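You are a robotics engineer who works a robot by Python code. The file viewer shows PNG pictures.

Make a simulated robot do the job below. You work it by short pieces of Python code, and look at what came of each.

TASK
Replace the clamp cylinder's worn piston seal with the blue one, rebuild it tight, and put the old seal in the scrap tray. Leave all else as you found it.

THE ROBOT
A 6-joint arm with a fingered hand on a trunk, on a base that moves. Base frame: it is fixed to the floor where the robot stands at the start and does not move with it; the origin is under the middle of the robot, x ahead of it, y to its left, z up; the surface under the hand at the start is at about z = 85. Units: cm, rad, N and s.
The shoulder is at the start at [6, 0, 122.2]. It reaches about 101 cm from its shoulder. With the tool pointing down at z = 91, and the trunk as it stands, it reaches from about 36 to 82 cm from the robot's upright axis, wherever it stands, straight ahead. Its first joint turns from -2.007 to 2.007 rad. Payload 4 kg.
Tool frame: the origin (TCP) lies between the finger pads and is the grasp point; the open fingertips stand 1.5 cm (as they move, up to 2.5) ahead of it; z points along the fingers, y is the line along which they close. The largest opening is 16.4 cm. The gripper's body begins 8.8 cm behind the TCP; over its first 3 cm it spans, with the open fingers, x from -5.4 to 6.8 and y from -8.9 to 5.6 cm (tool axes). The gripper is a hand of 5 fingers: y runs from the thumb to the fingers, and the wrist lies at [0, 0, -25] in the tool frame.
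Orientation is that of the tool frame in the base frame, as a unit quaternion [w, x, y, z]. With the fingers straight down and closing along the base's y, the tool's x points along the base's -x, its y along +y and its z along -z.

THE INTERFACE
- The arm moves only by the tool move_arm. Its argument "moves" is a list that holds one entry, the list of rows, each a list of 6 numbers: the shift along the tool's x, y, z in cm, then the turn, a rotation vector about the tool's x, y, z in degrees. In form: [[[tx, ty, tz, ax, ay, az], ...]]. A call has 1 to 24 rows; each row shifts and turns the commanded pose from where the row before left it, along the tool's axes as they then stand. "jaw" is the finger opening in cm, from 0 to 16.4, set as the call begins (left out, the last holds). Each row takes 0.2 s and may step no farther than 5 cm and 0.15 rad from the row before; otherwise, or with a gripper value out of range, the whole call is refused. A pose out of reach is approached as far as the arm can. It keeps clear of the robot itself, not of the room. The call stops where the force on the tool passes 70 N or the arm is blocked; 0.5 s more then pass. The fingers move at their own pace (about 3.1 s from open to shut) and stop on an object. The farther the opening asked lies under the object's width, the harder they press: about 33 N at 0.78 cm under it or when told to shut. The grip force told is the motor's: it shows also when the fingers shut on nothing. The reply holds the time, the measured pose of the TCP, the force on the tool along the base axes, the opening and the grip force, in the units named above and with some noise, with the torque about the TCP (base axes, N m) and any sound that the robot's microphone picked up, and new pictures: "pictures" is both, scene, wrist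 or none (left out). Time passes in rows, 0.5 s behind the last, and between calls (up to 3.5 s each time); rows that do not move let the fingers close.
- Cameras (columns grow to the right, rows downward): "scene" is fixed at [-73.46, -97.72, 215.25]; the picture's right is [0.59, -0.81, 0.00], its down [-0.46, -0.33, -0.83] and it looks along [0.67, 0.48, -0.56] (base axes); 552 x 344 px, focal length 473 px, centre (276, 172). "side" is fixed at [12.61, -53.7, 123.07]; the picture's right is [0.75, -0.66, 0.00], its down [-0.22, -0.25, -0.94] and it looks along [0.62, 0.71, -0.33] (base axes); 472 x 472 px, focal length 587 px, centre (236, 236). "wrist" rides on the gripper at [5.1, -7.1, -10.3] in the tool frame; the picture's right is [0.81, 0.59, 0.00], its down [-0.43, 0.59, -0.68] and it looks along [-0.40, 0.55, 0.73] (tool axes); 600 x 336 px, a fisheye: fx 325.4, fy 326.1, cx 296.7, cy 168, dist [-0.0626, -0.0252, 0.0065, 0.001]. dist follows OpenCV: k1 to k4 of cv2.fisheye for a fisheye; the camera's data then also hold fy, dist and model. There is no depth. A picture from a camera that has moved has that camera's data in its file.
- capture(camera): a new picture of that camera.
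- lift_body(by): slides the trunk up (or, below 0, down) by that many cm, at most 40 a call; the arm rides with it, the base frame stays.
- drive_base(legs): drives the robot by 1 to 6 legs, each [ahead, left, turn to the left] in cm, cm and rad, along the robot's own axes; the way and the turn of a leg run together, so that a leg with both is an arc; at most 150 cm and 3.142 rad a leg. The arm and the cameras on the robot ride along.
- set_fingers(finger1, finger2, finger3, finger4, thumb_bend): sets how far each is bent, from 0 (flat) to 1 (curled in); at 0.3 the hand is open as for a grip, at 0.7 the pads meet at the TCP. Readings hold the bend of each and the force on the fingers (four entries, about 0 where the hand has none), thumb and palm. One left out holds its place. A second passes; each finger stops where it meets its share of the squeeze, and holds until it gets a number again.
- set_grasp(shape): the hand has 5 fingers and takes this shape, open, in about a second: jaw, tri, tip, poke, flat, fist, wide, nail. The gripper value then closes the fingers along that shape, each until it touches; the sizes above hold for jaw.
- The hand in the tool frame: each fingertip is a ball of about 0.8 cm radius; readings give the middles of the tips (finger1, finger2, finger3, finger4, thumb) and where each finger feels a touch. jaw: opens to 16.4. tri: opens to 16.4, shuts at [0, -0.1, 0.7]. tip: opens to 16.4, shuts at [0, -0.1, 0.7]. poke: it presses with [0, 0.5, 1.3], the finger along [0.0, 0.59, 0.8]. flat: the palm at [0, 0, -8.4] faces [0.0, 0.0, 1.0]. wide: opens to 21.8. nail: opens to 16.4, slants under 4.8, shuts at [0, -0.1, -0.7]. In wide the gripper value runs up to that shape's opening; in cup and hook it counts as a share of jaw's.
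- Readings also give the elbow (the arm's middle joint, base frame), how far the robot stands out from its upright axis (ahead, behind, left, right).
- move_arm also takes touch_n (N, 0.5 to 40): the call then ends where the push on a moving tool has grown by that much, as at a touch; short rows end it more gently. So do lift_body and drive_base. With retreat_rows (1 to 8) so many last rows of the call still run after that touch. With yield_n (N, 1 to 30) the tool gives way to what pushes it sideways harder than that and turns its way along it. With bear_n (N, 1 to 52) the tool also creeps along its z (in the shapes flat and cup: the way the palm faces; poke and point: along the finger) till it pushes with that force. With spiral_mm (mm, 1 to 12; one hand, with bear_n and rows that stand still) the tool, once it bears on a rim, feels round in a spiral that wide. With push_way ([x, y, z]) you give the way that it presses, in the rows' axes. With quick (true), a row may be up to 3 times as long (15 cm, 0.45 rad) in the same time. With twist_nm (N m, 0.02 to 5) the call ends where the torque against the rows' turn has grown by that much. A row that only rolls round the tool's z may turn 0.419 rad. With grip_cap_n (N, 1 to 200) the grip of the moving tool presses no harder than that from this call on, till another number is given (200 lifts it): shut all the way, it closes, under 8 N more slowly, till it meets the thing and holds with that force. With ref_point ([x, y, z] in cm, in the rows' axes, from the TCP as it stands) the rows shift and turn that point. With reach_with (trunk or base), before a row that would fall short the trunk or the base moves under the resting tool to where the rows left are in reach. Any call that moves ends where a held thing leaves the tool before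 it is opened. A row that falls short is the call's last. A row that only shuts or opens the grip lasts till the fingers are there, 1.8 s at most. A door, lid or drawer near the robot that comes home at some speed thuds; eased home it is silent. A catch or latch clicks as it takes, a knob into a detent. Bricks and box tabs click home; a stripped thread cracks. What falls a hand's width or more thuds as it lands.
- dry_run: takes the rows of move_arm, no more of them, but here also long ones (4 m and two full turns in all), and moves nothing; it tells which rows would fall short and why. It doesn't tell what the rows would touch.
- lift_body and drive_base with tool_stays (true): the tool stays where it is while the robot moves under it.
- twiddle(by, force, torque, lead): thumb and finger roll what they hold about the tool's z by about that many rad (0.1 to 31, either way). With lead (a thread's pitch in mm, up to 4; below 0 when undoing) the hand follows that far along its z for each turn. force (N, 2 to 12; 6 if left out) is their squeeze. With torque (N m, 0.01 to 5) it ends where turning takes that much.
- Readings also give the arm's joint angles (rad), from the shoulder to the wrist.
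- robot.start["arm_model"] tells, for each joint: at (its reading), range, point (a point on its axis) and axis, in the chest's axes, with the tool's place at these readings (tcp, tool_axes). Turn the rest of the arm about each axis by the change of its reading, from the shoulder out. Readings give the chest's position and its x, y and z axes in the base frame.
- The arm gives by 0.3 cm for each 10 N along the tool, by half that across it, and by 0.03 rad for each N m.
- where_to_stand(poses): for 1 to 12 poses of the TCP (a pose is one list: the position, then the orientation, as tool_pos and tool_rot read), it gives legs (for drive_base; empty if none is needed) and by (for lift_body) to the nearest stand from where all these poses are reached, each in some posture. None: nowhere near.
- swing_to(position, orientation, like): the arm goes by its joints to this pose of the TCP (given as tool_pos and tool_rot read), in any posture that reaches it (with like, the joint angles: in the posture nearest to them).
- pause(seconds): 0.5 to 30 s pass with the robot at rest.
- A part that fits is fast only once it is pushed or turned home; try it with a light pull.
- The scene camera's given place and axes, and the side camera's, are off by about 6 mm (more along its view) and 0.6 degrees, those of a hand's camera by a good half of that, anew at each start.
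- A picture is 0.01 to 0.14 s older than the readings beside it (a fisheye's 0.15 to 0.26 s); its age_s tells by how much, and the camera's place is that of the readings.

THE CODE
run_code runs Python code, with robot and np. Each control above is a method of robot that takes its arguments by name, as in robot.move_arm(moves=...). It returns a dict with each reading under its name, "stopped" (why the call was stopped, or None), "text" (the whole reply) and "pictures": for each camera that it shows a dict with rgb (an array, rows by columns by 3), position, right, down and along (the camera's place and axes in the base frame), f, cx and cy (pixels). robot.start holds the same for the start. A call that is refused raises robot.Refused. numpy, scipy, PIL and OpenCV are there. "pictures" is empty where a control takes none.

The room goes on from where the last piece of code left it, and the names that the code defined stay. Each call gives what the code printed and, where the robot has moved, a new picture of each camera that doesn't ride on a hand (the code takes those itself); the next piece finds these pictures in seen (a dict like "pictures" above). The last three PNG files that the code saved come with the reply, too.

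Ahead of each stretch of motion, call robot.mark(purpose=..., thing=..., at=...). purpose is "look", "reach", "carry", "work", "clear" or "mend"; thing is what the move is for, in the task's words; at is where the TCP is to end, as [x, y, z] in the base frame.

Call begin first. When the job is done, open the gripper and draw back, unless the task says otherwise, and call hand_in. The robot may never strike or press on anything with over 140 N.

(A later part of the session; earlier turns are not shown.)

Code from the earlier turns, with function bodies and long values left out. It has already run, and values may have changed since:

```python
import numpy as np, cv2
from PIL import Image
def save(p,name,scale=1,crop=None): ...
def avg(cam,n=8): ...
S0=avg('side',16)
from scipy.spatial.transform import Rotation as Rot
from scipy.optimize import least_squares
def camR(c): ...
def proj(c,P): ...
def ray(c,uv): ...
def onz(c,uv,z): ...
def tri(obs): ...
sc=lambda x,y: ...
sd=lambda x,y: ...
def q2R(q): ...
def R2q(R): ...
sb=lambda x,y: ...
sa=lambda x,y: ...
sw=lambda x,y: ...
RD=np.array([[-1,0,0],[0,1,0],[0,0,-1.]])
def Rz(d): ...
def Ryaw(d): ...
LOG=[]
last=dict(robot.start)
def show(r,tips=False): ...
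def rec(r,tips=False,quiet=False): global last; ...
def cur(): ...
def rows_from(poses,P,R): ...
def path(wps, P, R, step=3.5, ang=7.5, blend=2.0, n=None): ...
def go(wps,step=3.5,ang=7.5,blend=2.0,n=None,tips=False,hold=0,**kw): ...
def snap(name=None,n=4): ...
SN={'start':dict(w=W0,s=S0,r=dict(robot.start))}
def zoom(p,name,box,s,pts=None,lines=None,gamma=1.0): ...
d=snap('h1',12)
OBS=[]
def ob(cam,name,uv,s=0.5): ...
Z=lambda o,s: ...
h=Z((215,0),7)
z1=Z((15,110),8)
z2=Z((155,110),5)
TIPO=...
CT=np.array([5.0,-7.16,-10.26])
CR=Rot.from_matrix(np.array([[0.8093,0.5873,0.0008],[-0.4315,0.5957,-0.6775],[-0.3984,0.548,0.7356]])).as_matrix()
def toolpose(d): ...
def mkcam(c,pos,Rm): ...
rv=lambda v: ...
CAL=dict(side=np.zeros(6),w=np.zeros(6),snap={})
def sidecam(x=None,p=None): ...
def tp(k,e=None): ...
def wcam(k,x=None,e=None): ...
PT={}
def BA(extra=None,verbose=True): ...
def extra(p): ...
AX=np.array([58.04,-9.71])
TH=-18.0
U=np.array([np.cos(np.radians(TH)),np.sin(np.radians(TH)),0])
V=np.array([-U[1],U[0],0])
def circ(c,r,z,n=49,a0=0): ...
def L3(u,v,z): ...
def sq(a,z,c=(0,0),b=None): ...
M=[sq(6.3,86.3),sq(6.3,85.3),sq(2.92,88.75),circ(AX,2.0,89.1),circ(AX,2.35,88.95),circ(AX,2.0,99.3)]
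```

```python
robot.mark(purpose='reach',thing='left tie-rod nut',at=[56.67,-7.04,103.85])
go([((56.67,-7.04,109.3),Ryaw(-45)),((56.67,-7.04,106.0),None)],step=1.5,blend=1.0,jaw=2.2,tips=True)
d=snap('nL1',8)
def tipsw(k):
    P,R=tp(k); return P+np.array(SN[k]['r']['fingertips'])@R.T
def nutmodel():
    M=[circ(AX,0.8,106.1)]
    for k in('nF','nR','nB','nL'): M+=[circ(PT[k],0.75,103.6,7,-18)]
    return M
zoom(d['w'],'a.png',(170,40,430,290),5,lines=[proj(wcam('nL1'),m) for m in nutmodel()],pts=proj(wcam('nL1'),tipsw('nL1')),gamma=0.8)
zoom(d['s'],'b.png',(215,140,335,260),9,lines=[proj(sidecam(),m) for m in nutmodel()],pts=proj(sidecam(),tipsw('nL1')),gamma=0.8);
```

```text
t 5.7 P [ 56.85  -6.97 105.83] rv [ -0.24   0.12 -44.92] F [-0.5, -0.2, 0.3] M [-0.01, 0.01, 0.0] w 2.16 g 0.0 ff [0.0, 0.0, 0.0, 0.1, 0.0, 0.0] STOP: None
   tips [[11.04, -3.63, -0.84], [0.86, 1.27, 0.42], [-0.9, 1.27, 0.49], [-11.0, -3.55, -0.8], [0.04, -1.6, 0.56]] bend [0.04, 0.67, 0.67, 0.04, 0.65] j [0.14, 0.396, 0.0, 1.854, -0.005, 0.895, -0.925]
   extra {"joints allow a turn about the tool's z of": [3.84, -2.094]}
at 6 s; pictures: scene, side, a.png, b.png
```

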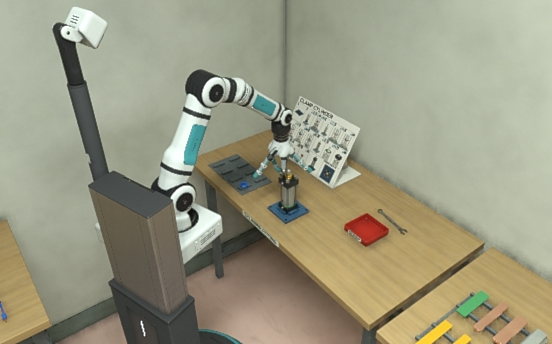

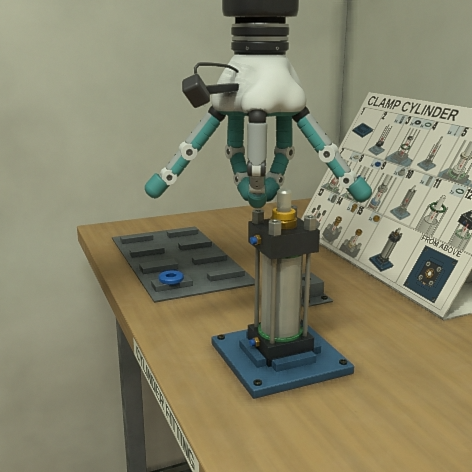

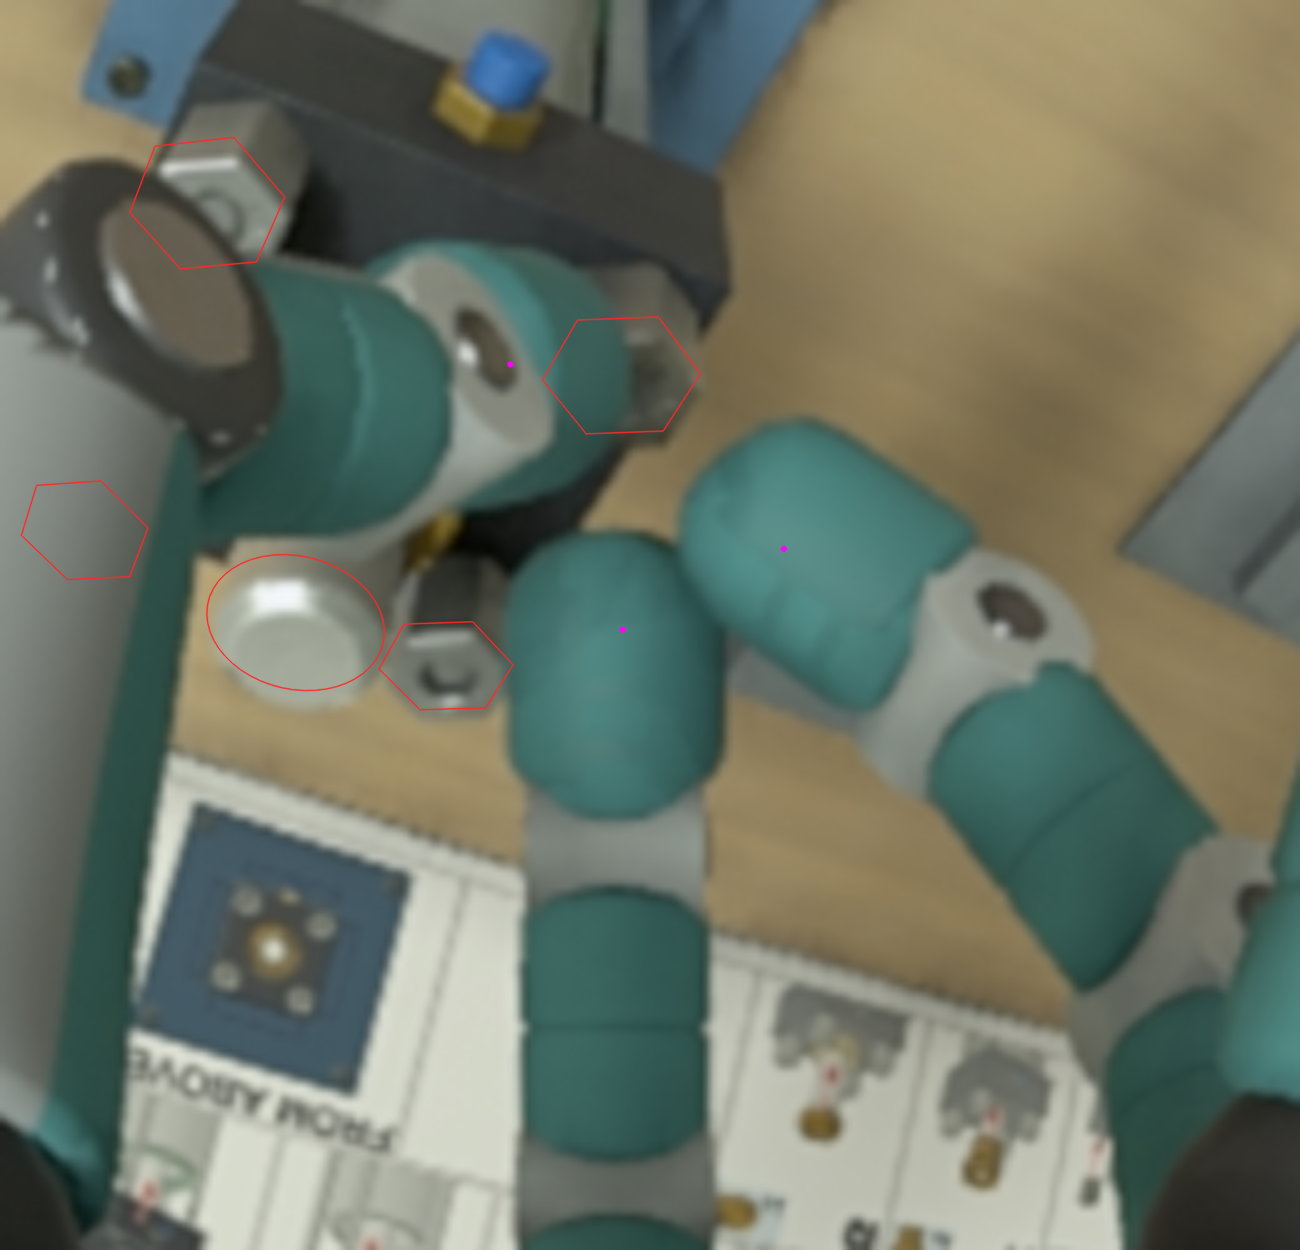

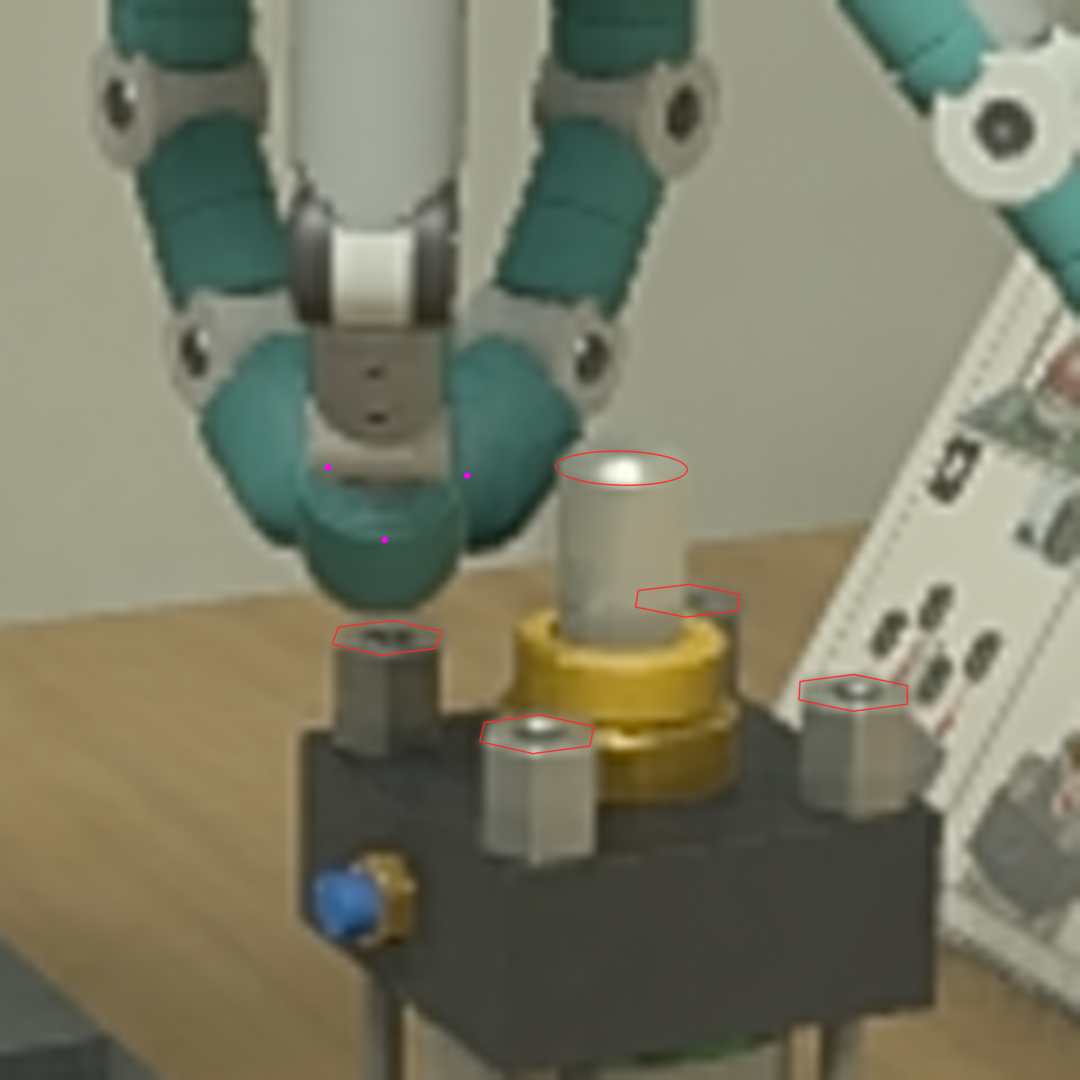

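```python
h=Z((170,40),5)
for n,u,s in [('nF',h(218,215),.8),('nB',h(447,679),.6),('rod',h(305,657),.7),('hL',h(732,292),.8),('hLb',h(722,182),1),('pRs',h(128,76),.5),('pR',h(84,98),.8),('nL',h(637,377),1.5)]: ob('nL1',n,u,s)
z3=Z((215,140),9)
TIPO+=[('nL1','nL1',2,h(617,630),2),('nL1','nL1',1,h(785,530),2),('nL1','nL1',4,h(510,372),2.5),('side','nL1',4,z3(381,540),0.7)]
BA(extra); print(CAL['snap']); print(tp('nL1')[0],SN['nL1']['tp'][0])
am=robot.start['arm_model']
def FK(r):
    q=np.array(r['joint angles'])-np.array(am['at']); P=np.array(am['tcp'],float); R=np.array(am['tool_axes']).T
    for i in range(6,-1,-1):
        a=np.array(am['axis'][i]); 
        if np.linalg.norm(a)<.5: continue
        M=Rot.from_rotvec(a/np.linalg.norm(a)*q[i]).as_matrix(); p=np.array(am['point'][i]); P=p+M@(P-p); R=M@R
    C=np.array(r['chest axes']).T; return np.array(r['chest position'])+C@P,C@R
for r in [robot.start]+LOG: print(FK(r)[0],r['tool_pos'],r['chest position'],r['robot x, y, heading'])
```

```text
cost 28.040335392610572 side [ 0.76  0.3  -0.31 -0.12 -0.05  0.36] wrist [ 0.08  0.25 -0.41 -0.06  0.1  -0.31] +- [0.08 0.11 0.1  0.18 0.17 0.23]
chBR [ 82.29 -17.37  85.5 ] +- [0.37 0.21 0.29]
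hL [ 56.25  -5.97 102.22] +- [0.1  0.08 0.11]
hLb [56.24 -5.97 99.7 ] +- [0.1  0.08 0.11]
matBL [64.49 41.92 85.44] +- [0.23 0.33 0.2 ]
matBR [80.41 36.65 85.45] +- [0.33 0.34 0.2 ]
matFL [55.21 13.19 85.44] +- [0.14 0.16 0.2 ]
nB [ 60.78  -8.3  103.62] +- [0.1  0.09 0.09]
nF [ 55.4  -11.02 103.61] +- [0.1  0.09 0.08]
nL [ 56.73  -6.97 103.6 ] +- [0.09 0.08 0.08]
nR [ 59.46 -12.35 103.62] +- [0.11 0.09 0.08]
pR [ 62.28 -17.67  86.27] +- [0.17 0.13 0.19]
pRs [ 61.63 -16.56  86.62] +- [0.15 0.11 0.17]
rod [ 58.2   -9.62 106.27] +- [0.1  0.08 0.09]
seal [59.96 15.78 87.51] +- [0.15 0.16 0.19]
stC1 [75.12 -3.64 85.47] +- [0.22 0.16 0.2 ]
stC2 [70.56 -2.2  85.47] +- [0.19 0.15 0.2 ]
stH [74.08  0.78 87.8 ] +- [0.2  0.16 0.2 ]
stS1 [74.51 -2.53 85.83] +- [0.2  0.16 0.2 ]
stS2 [71.72 -1.61 85.74] +- [0.22 0.15 0.26]
stT1 [75.2  -1.67 87.79] +- [0.24 0.19 0.19]
stT2 [71.54 -0.4  87.79] +- [0.19 0.17 0.2 ]
tabC [62.98 53.27 85.23] +- [0.28 0.49 0.24]
  res ('side', 'h1', 4) [ 0.93 -1.87]
  res ('side', 'h1', 3) [-1.91  0.32]
{'h1': array([ 0.02,  0.1 , -0.03,  0.03, -0.02,  0.  ]), 'start': array([ 0.03, -0.03,  0.03, -0.02, -0.01, -0.01]), 'nL1': array([-0.08, -0.03,  0.  , -0.01,  0.03,  0.  ])}
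[ 56.68  -7.05 105.86] [ 56.75  -7.02 105.85]
[ 49.85  16.88 109.97] [49.81, 17.14, 109.85] [0.17, 0.15, 122.2] [0.28, -0.12, 0.001]
[ 49.72  16.83 109.9 ] [49.72, 17.09, 109.84] [0.17, 0.15, 122.2] [0.28, -0.12, 0.001]
[ 57.98 -10.47 111.75] [58.03, -10.21, 111.62] [0.22, 0.08, 122.3] [0.28, -0.12, 0.001]
[ 56.6   -7.27 105.99] [56.85, -6.97, 105.83] [0.23, 0.09, 122.3] [0.28, -0.12, 0.001]
at 6 s; pictures: none, as the robot has not moved
```

```python
def campose(w):
    R=camR(w).T@CR; R=Rot.from_matrix(R).as_matrix(); return w['position']-R@CT,R
rvd=lambda R:Rot.from_matrix(R@RD.T).as_rotvec(degrees=True)
for k,d in SN.items():
    P,R=campose(d['w']); Pf,Rf=FK(d['r'])
    print(k,'cam',P,rvd(R),'| fk',Pf,rvd(Rf),'| rd',d['r']['tool_pos'],rvd(q2R(d['r']['tool_rot'])))
print(avg('wrist',1)['position'],avg('wrist',1)['position'],last['text'])
```

```text
start cam [ 49.81  17.   109.85] [-0.07  0.13 -0.04] | fk [ 49.85  16.88 109.97] [ 0.04 -0.09  0.02] | rd [49.81, 17.14, 109.85] [-0.11  0.11  0.  ]
h1 cam [ 58.07 -10.19 111.6 ] [  0.17  -0.35 -44.86] | fk [ 57.98 -10.47 111.75] [  0.26  -0.27 -44.88] | rd [58.03, -10.21, 111.62] [  0.24  -0.35 -44.92]
nL1 cam [ 56.65  -7.06 105.87] [ -0.27   0.14 -44.83] | fk [ 56.6   -7.27 105.99] [ -0.23   0.17 -44.84] | rd [56.85, -6.97, 105.83] [ -0.24   0.12 -44.92]
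[ 48.1   -8.58 116.17] [ 48.1   -8.58 116.17] time_s: 5.7
tool_pos: [56.85, -6.97, 105.83]
tool_rot: [-0.001, 0.382, 0.924, -0.002]
force: [-0.5, -0.2, 0.3]
moment: [-0.01, 0.01, 0.0]
grip_width: 2.16
grasp_force: 0.0
shape: tip
bend: [0.04, 0.67, 0.67, 0.04, 0.65]
finger forces: [0.0, 0.0, 0.0, 0.1, 0.0, 0.0]
fingertips: [[11.04, -3.63, -0.84], [0.86, 1.27, 0.42], [-0.9, 1.27, 0.49], [-11.0, -3.55, -0.8], [0.04, -1.6, 0.56]]
joint angles: [0.14, 0.396, 0.0, 1.854, -0.005, 0.895, -0.925]
elbow: [22.9, -2.52, 153.11]
joints allow a turn about the tool's z of: [3.84, -2.094]
trunk travel left (down, up): [-75.0, 24.0]
robot x, y, heading: [0.28, -0.12, 0.001]
stands out: [63.2, 30.8, 30.8, 30.8]
chest position: [0.23, 0.09, 122.3]
chest axes: [[1.0, 0.0, -0.0015], [0.0, 1.0, -0.0006], [0.0015, 0.0006, 1.0]]
at 6 s; pictures: none, as the robot has not moved
```

```python
FKO=np.array([0.03,0.22,-0.13])
def meas(r=None,w=None):
    r=r or last; w=w or robot.capture(camera='wrist')['pictures']['wrist']
    Pc,Rc=campose(w); Pf,Rf=FK(r); Pr=np.array(r['tool_pos']); Rr=q2R(r['tool_rot'])
    return 0.45*Pc+0.25*(Pf+FKO)+0.3*Pr, Rot.from_matrix(np.array([Rc,Rc,Rr])).mean().as_matrix()
def toolpose(d): return meas(d['r'],d['w'])
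for k in SN: SN[k].pop('tp',None)
BA(extra,False)
# rebuild the commanded pose
Pc,Rc=tp('start')
for rd,(Pt,Rt) in [(LOG[0],(np.array([58,-10.2,111.5]),Ryaw(-45))),(LOG[1],(np.array([56.67,-7.04,106.0]),Ryaw(-45)))]:
    Rr=q2R(rd['tool_rot']); Pc=Pc+Rc@Rr.T@(Pt-rd['tool_pos']); Rc=Rc@Rr.T@Rt
CMD=[Pc,Rc]; print(Pc,rvd(Rc),meas()[0])
def sync():
    CMD[0],CMD[1]=meas()
def cur(): return CMD[0].copy(),CMD[1].copy()
def send(rows,tips=False,quiet=False,**kw):
    r=rec(robot.move_arm(moves=[[[float(x) for x in w] for w in rows]],**kw),tips,quiet)
    if r['stopped'] or any(k in kw for k in('bear_n','yield_n')): 
        sync()
    else:
        P,R=cur(); rp=np.array(kw.get('ref_point',[0,0,0]),float)
        for w in rows:
            Q=P+R@rp+R@np.array(w[:3]); R=R@rv(w[3:]); P=Q-R@rp
        CMD[0],CMD[1]=P,R
    return r
def go(wps,step=3.5,ang=7.5,blend=2.0,n=None,tips=False,hold=0,**kw):
    P,R=cur(); rows=rows_from(path(wps,P,R,step,ang,blend,n),P,R)+[[0.]*6]*hold
    while rows:
        r=send(rows[:24],tips,**kw); rows=rows[24:]
        if r['stopped']: break
    return r
def show(r,tips=False):
    R=q2R(r['tool_rot'])
    print('t',r['time_s'],'P',np.array(r['tool_pos']),'rv',rvd(R),'F',r['force'],'M',r['moment'],'w',r['grip_width'],'g',r['grasp_force'],'ff',r['finger forces'],'STOP:',r['stopped'])
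    if tips: print('   tips',r['fingertips'],'bend',r['bend'],'j',r['joint angles'])
    known=set(robot.start.keys())|{"joints allow a turn about the tool's z of"}
    ex={k:v for k,v in r.items() if k not in known}
    if ex: print('   extra',ex)
    l=[x for x in r['text'].split('\n') if x.split(':')[0] not in r]
    if l: print('   text',l)
print({k:PT[k] for k in('nL','nF','nR','nB','rod')})
nl=PT['nL']
go([((nl[0],nl[1],103.75),Ryaw(-45))],step=0.6,jaw=2.9,tips=True,touch_n=4)
print(meas()[0])
d=snap('nL2',4)
zoom(d['w'],'a.png',(170,40,430,290),4,lines=[proj(wcam('nL2'),m) for m in nutmodel()],pts=proj(wcam('nL2'),tipsw('nL2')),gamma=0.8)
zoom(d['s'],'b.png',(215,150,335,260),8,pts=proj(sidecam(),tipsw('nL2')),gamma=0.8);
```

```text
[ 56.72  -7.09 105.92] [ -0.23   0.36 -45.12] [ 56.71  -7.03 105.85]
{'nL': array([ 56.71,  -6.98, 103.6 ]), 'nF': array([ 55.38, -11.03, 103.61]), 'nR': array([ 59.44, -12.37, 103.62]), 'nB': array([ 60.77,  -8.31, 103.62]), 'rod': array([ 58.18,  -9.63, 106.27])}
t 7.1 P [ 56.62  -7.08 103.7 ] rv [  0.12  -0.12 -44.92] F [0.5, -0.2, 0.1] M [0.0, 0.0, 0.0] w 2.86 g 0.1 ff [0.0, 0.0, 0.0, 0.0, 0.0, 0.0] STOP: None
   tips [[11.35, -3.69, -1.07], [1.26, 1.8, 0.78], [-1.33, 1.83, 0.7], [-11.28, -3.7, -1.04], [-0.08, -2.25, 0.68]] bend [0.0, 0.63, 0.63, 0.0, 0.63] j [0.141, 0.424, 0.0, 1.873, 0.002, 0.841, -0.93]
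[ 56.58  -7.   103.77]
at 7 s; pictures: scene, side, a.png, b.png
```

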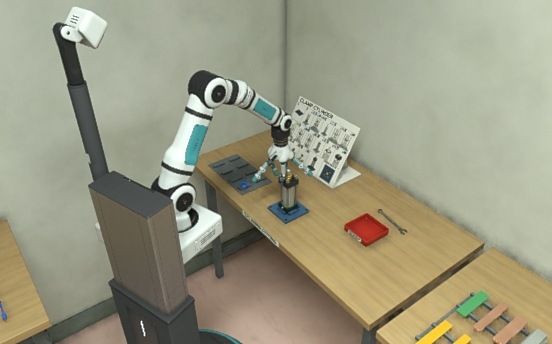

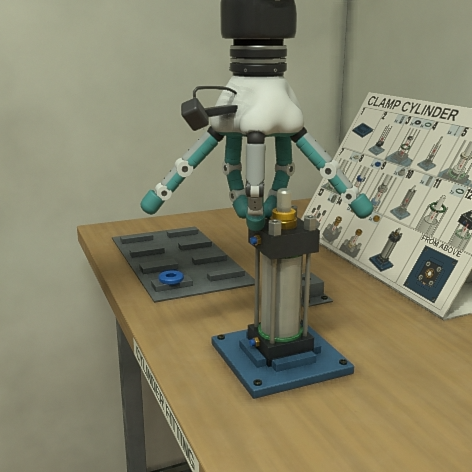

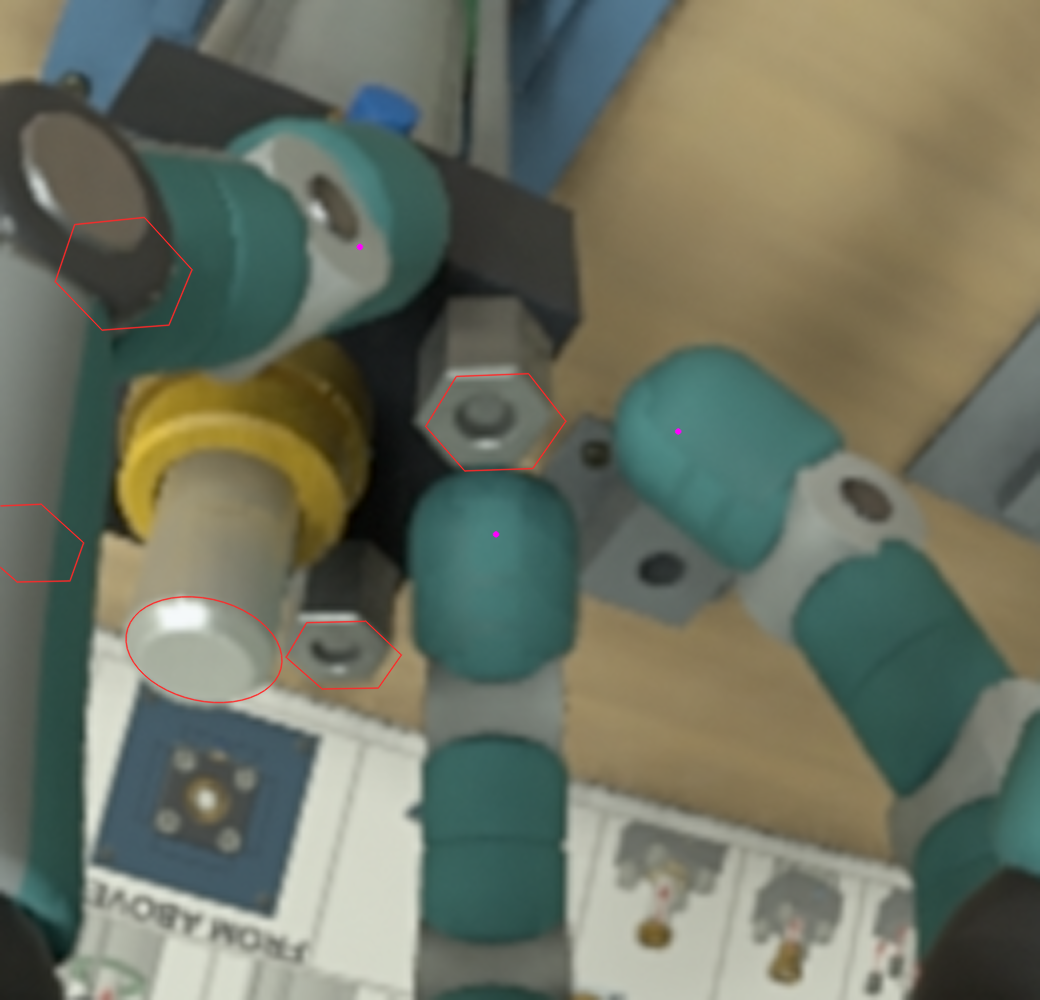

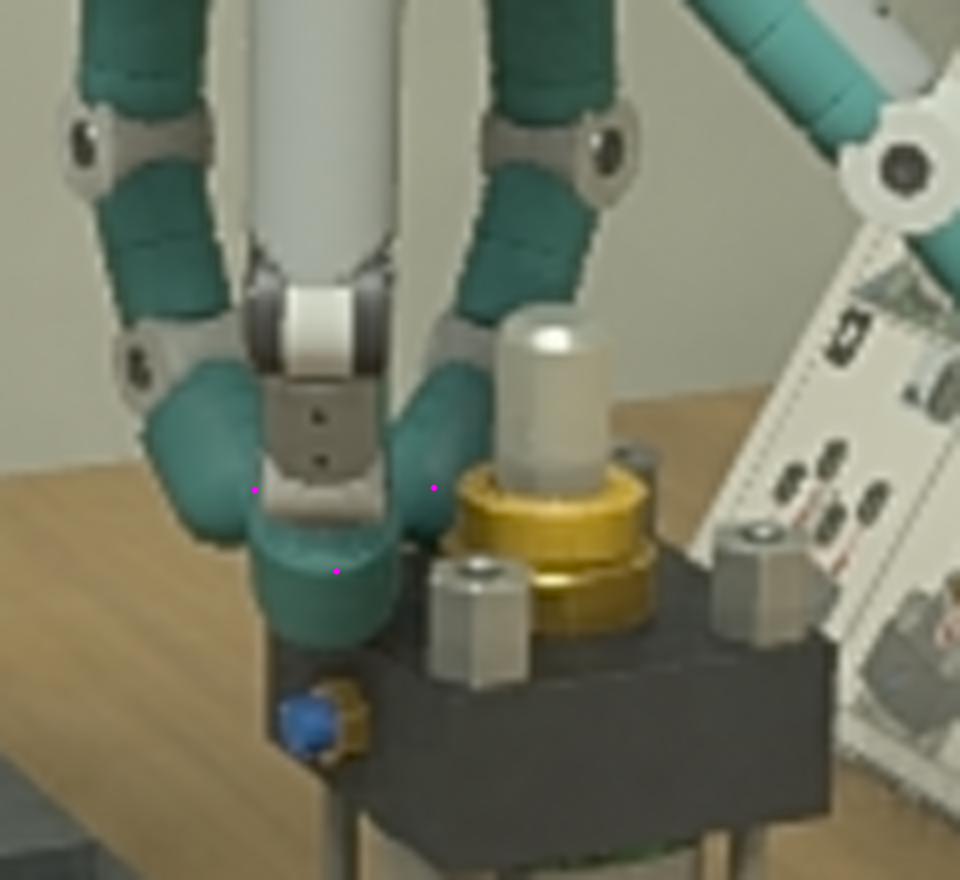

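```python
h=Z((170,40),4)
for n,u,s in [('nB',h(335,652),.6),('rod',h(199,663),.7),('hL',h(582,320),.8),('hLb',h(573,211),1),('nL',h(485,417),.6),('stH',h(661,568),.5),('stS2',h(596,453),.5),('stT1',h(580,585),1.2)]: ob('nL2',n,u,s)
z3=Z((215,150),8)
TIPO+=[('nL2','nL2',2,h(494,545),2),('nL2','nL2',1,h(695,428),2.5),('side','nL2',4,z3(327,580),0.7)]
BA(extra,False); print(CAL['w'],CAL['side'],{k:PT[k] for k in('nL','nF','nR','nB','rod')},tp('nL2')[0])
robot.mark(purpose='work',thing='left tie-rod nut',at=[56.7,-7.0,103.75])
r=rec(robot.twiddle(by=-0.3,force=10),True); print(r['text'])
d=snap('nL3',4)
zoom(d['w'],'a.png',(170,40,430,290),4,gamma=0.8)
zoom(d['s'],'b.png',(215,150,335,260),8,gamma=0.8);
```

```text
[ 0.08  0.23 -0.44 -0.11  0.16 -0.27] [ 0.74  0.25 -0.26 -0.11  0.04  0.33] {'nL': array([ 56.69,  -7.04, 103.6 ]), 'nF': array([ 55.35, -11.09, 103.61]), 'nR': array([ 59.42, -12.43, 103.61]), 'nB': array([ 60.74,  -8.37, 103.62]), 'rod': array([ 58.17,  -9.69, 106.24])} [ 56.61  -6.94 103.8 ]
t 13.3 P [ 56.58  -6.87 103.94] rv [ -0.12   0.   -27.88] F [-0.1, -1.5, -0.2] M [0.02, -0.02, -0.02] w 0.72 g 0.1 ff [0.0, 0.5, 0.2, 0.0, 0.5, 0.0] STOP: None
   tips [[8.87, -2.87, 0.5], [0.59, 0.44, 0.46], [-0.6, 1.15, 0.83], [-8.89, -3.02, 0.48], [-0.05, -1.21, 0.43]] bend [0.27, 0.71, 0.67, 0.27, 0.68] j [0.136, 0.421, 0.0, 1.871, 0.0, 0.848, -1.22]
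   extra {'mean force': [-1.14, 0.13, -0.03], 'touch': [None, [0.19, 0.29, 0.45], None, None, [-0.25, -0.65, 0.49]], 'fingers rolled': -0.297, 'strokes': 1}
time_s: 13.3
tool_pos: [56.58, -6.87, 103.94]
tool_rot: [0.0, 0.241, 0.971, -0.001]
force: [-0.1, -1.5, -0.2]
mean force: [-1.14, 0.13, -0.03]
moment: [0.02, -0.02, -0.02]
grip_width: 0.72
grasp_force: 0.1
shape: tip
bend: [0.27, 0.71, 0.67, 0.27, 0.68]
finger forces: [0.0, 0.5, 0.2, 0.0, 0.5, 0.0]
fingertips: [[8.87, -2.87, 0.5], [0.59, 0.44, 0.46], [-0.6, 1.15, 0.83], [-8.89, -3.02, 0.48], [-0.05, -1.21, 0.43]]
touch: [-, [0.19, 0.29, 0.45], -, -, [-0.25, -0.65, 0.49]]
joint angles: [0.136, 0.421, 0.0, 1.871, 0.0, 0.848, -1.22]
elbow: [23.82, -2.61, 152.68]
trunk travel left (down, up): [-75.0, 24.0]
robot x, y, heading: [0.28, -0.12, 0.001]
stands out: [64.3, 30.8, 30.8, 30.8]
chest position: [0.22, 0.09, 122.3]
chest axes: [[1.0, 0.0, -0.0014], [0.0, 1.0, -0.0006], [0.0014, 0.0006, 1.0]]
fingers rolled: -0.297
strokes: 1
at 13 s; pictures: scene, side, a.png, b.png
```

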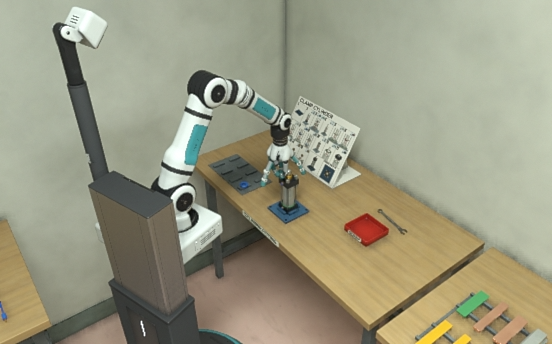

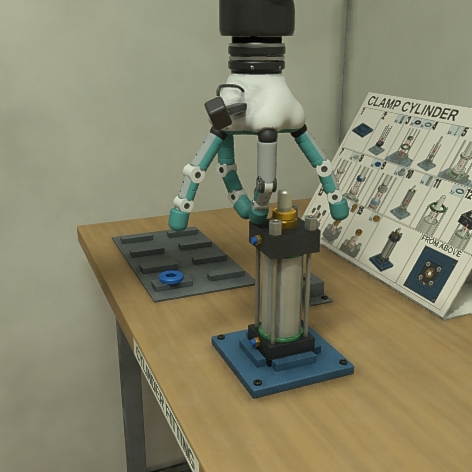

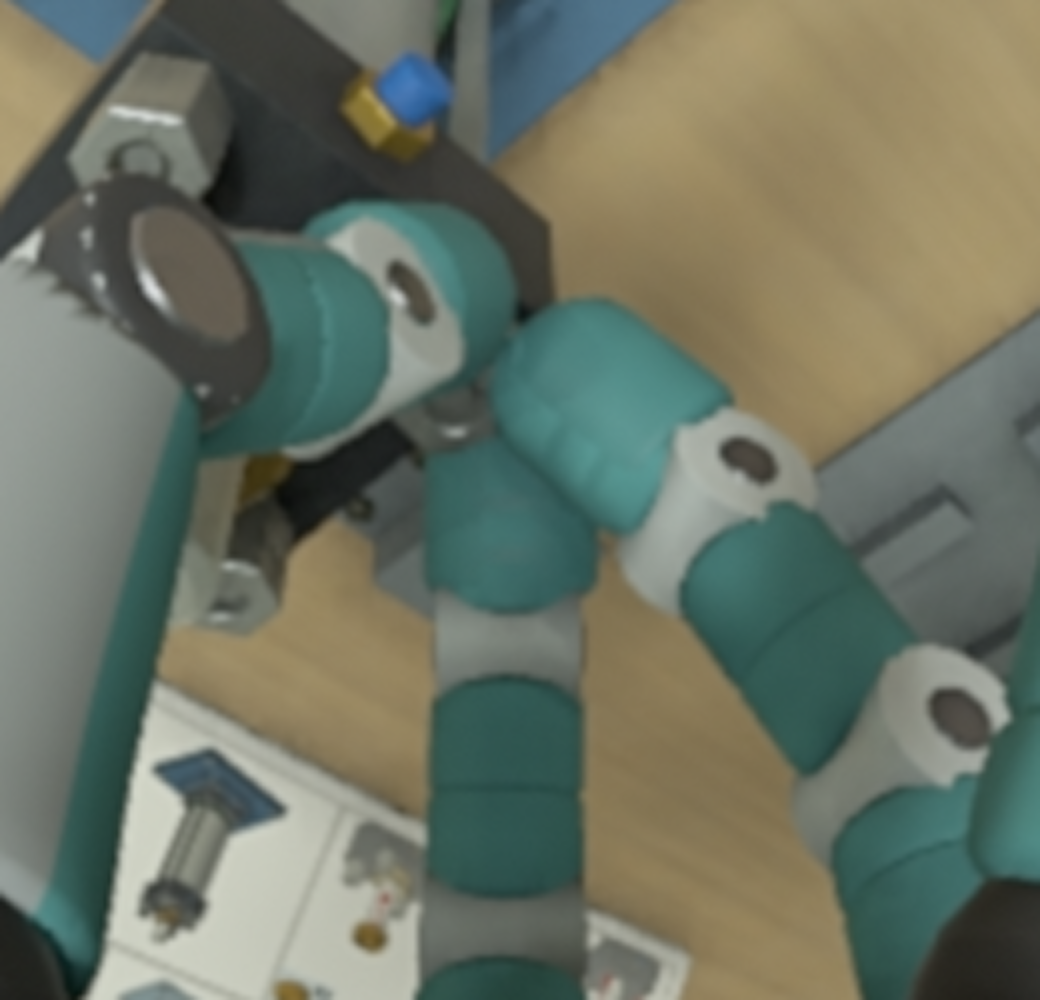

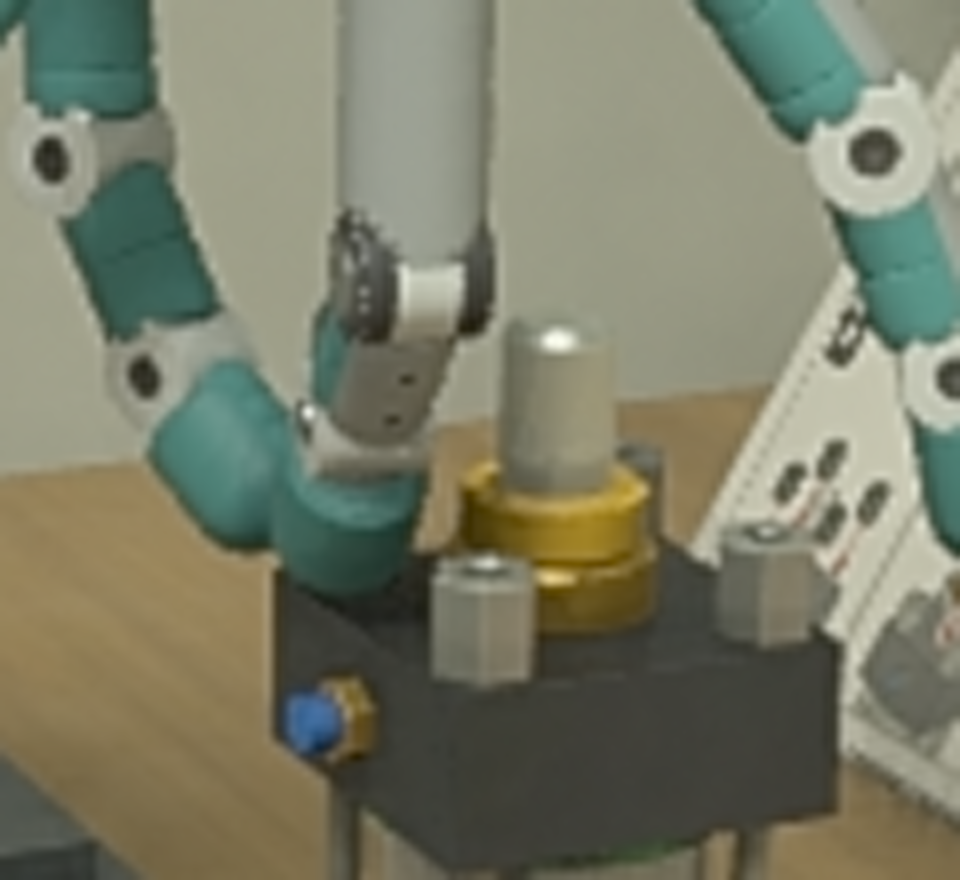

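```python
sync(); print(CMD[0],rvd(CMD[1]))
c=wcam('nL3'); P,R=tp('nL3'); h=Z((170,40),4)
for n,u,z in [('nL',h(452,412),103.6),('nF',h(140,163),103.6),('nB',h(228,603),103.6),('hL',h(552,298),102.22)]:
    q=onz(c,u,z); print(n,q,PT[n],R.T@(q-P))
print(tipsw('nL3'))
d=snap('nL3b',10)
zoom(d['w'],'a.png',(240,80,370,210),9,pts=proj(c,tipsw('nL3')),lines=[proj(c,m) for m in nutmodel()],gamma=0.7)
zoom(d['s'],'b.png',(205,120,305,240),10,pts=proj(sidecam(),tipsw('nL3')),gamma=0.7);
```

```text
[ 56.49  -6.75 103.95] [ -0.08   0.08 -27.88]
nL [ 56.8   -7.13 103.6 ] [ 56.69  -7.04 103.6 ] [-0.46 -0.19  0.35]
nF [ 55.31 -11.2  103.6 ] [ 55.35 -11.09 103.61] [-1.04 -4.48  0.35]
nB [ 60.79  -8.41 103.6 ] [ 60.74  -8.37 103.62] [-4.58  0.55  0.34]
hL [ 55.8   -6.39 102.22] [ 56.21  -6.03 102.21] [ 0.77 -0.    1.73]
[[ 47.31  -5.14 103.46]
 [ 56.17  -6.09 103.49]
 [ 57.56  -6.02 103.11]
 [ 62.93 -13.58 103.46]
 [ 55.97  -7.84 103.52]]
at 13 s; pictures: a.png, b.png
```

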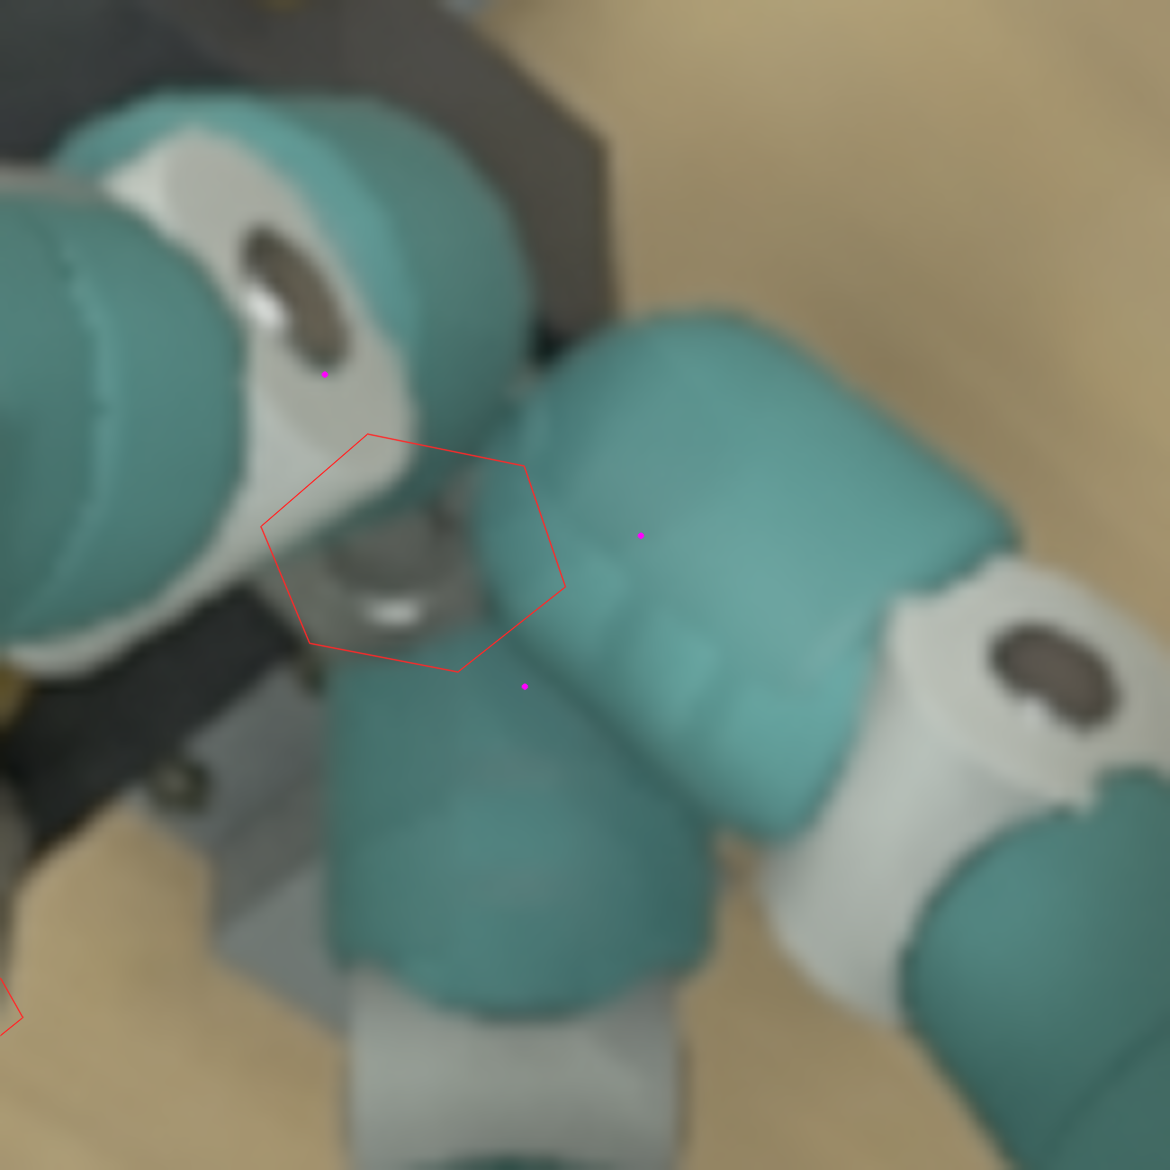

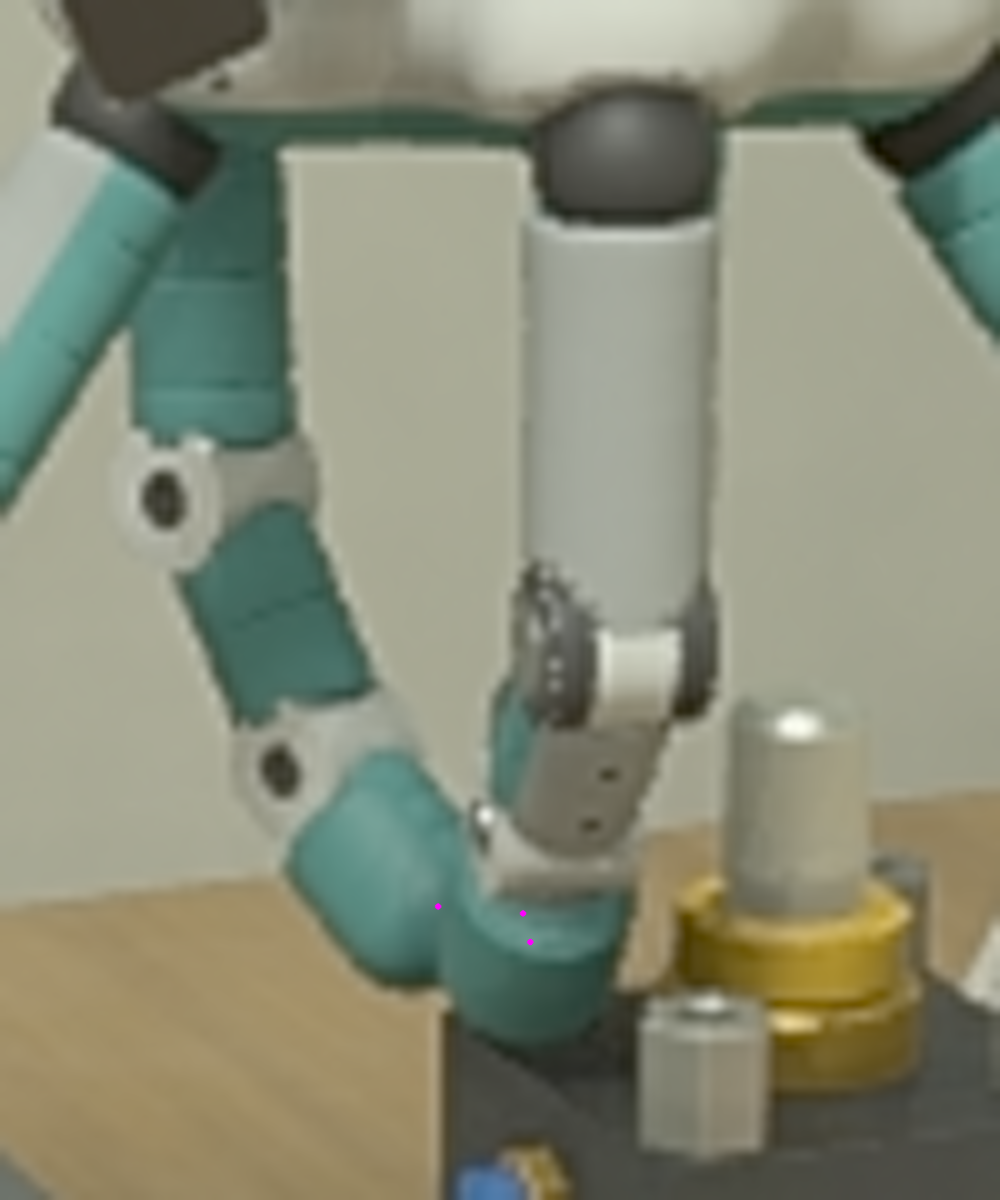

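```python
go([((56.74,-7.08,103.85),Ryaw(-45))],n=4,jaw=2.7,tips=True)
print(meas()[0])
d=snap('nL4',8); c=wcam('nL4')
zoom(d['w'],'a.png',(190,60,410,240),6,pts=proj(c,tipsw('nL4')),lines=[proj(c,m) for m in nutmodel()],gamma=0.7)
zoom(d['s'],'b.png',(215,150,335,260),8,pts=proj(sidecam(),tipsw('nL4')),lines=[proj(sidecam(),m) for m in nutmodel()],gamma=0.8);
```

```text
t 14.6 P [ 56.93  -7.19 103.89] rv [  0.12  -0.12 -44.82] F [-0.2, 0.7, -0.3] M [0.03, 0.01, 0.01] w 2.8 g 0.0 ff [0.0, 0.0, 0.1, 0.0, 0.1, 0.0] STOP: None
   tips [[11.24, -3.59, -1.0], [1.35, 1.68, 0.62], [-1.25, 1.79, 0.77], [-11.01, -3.5, -0.78], [0.01, -2.14, 0.6]] bend [0.0, 0.64, 0.63, 0.01, 0.63] j [0.143, 0.426, 0.0, 1.866, 0.002, 0.846, -0.932]
[ 56.76  -7.13 103.94]
at 15 s; pictures: scene, side, a.png, b.png
```

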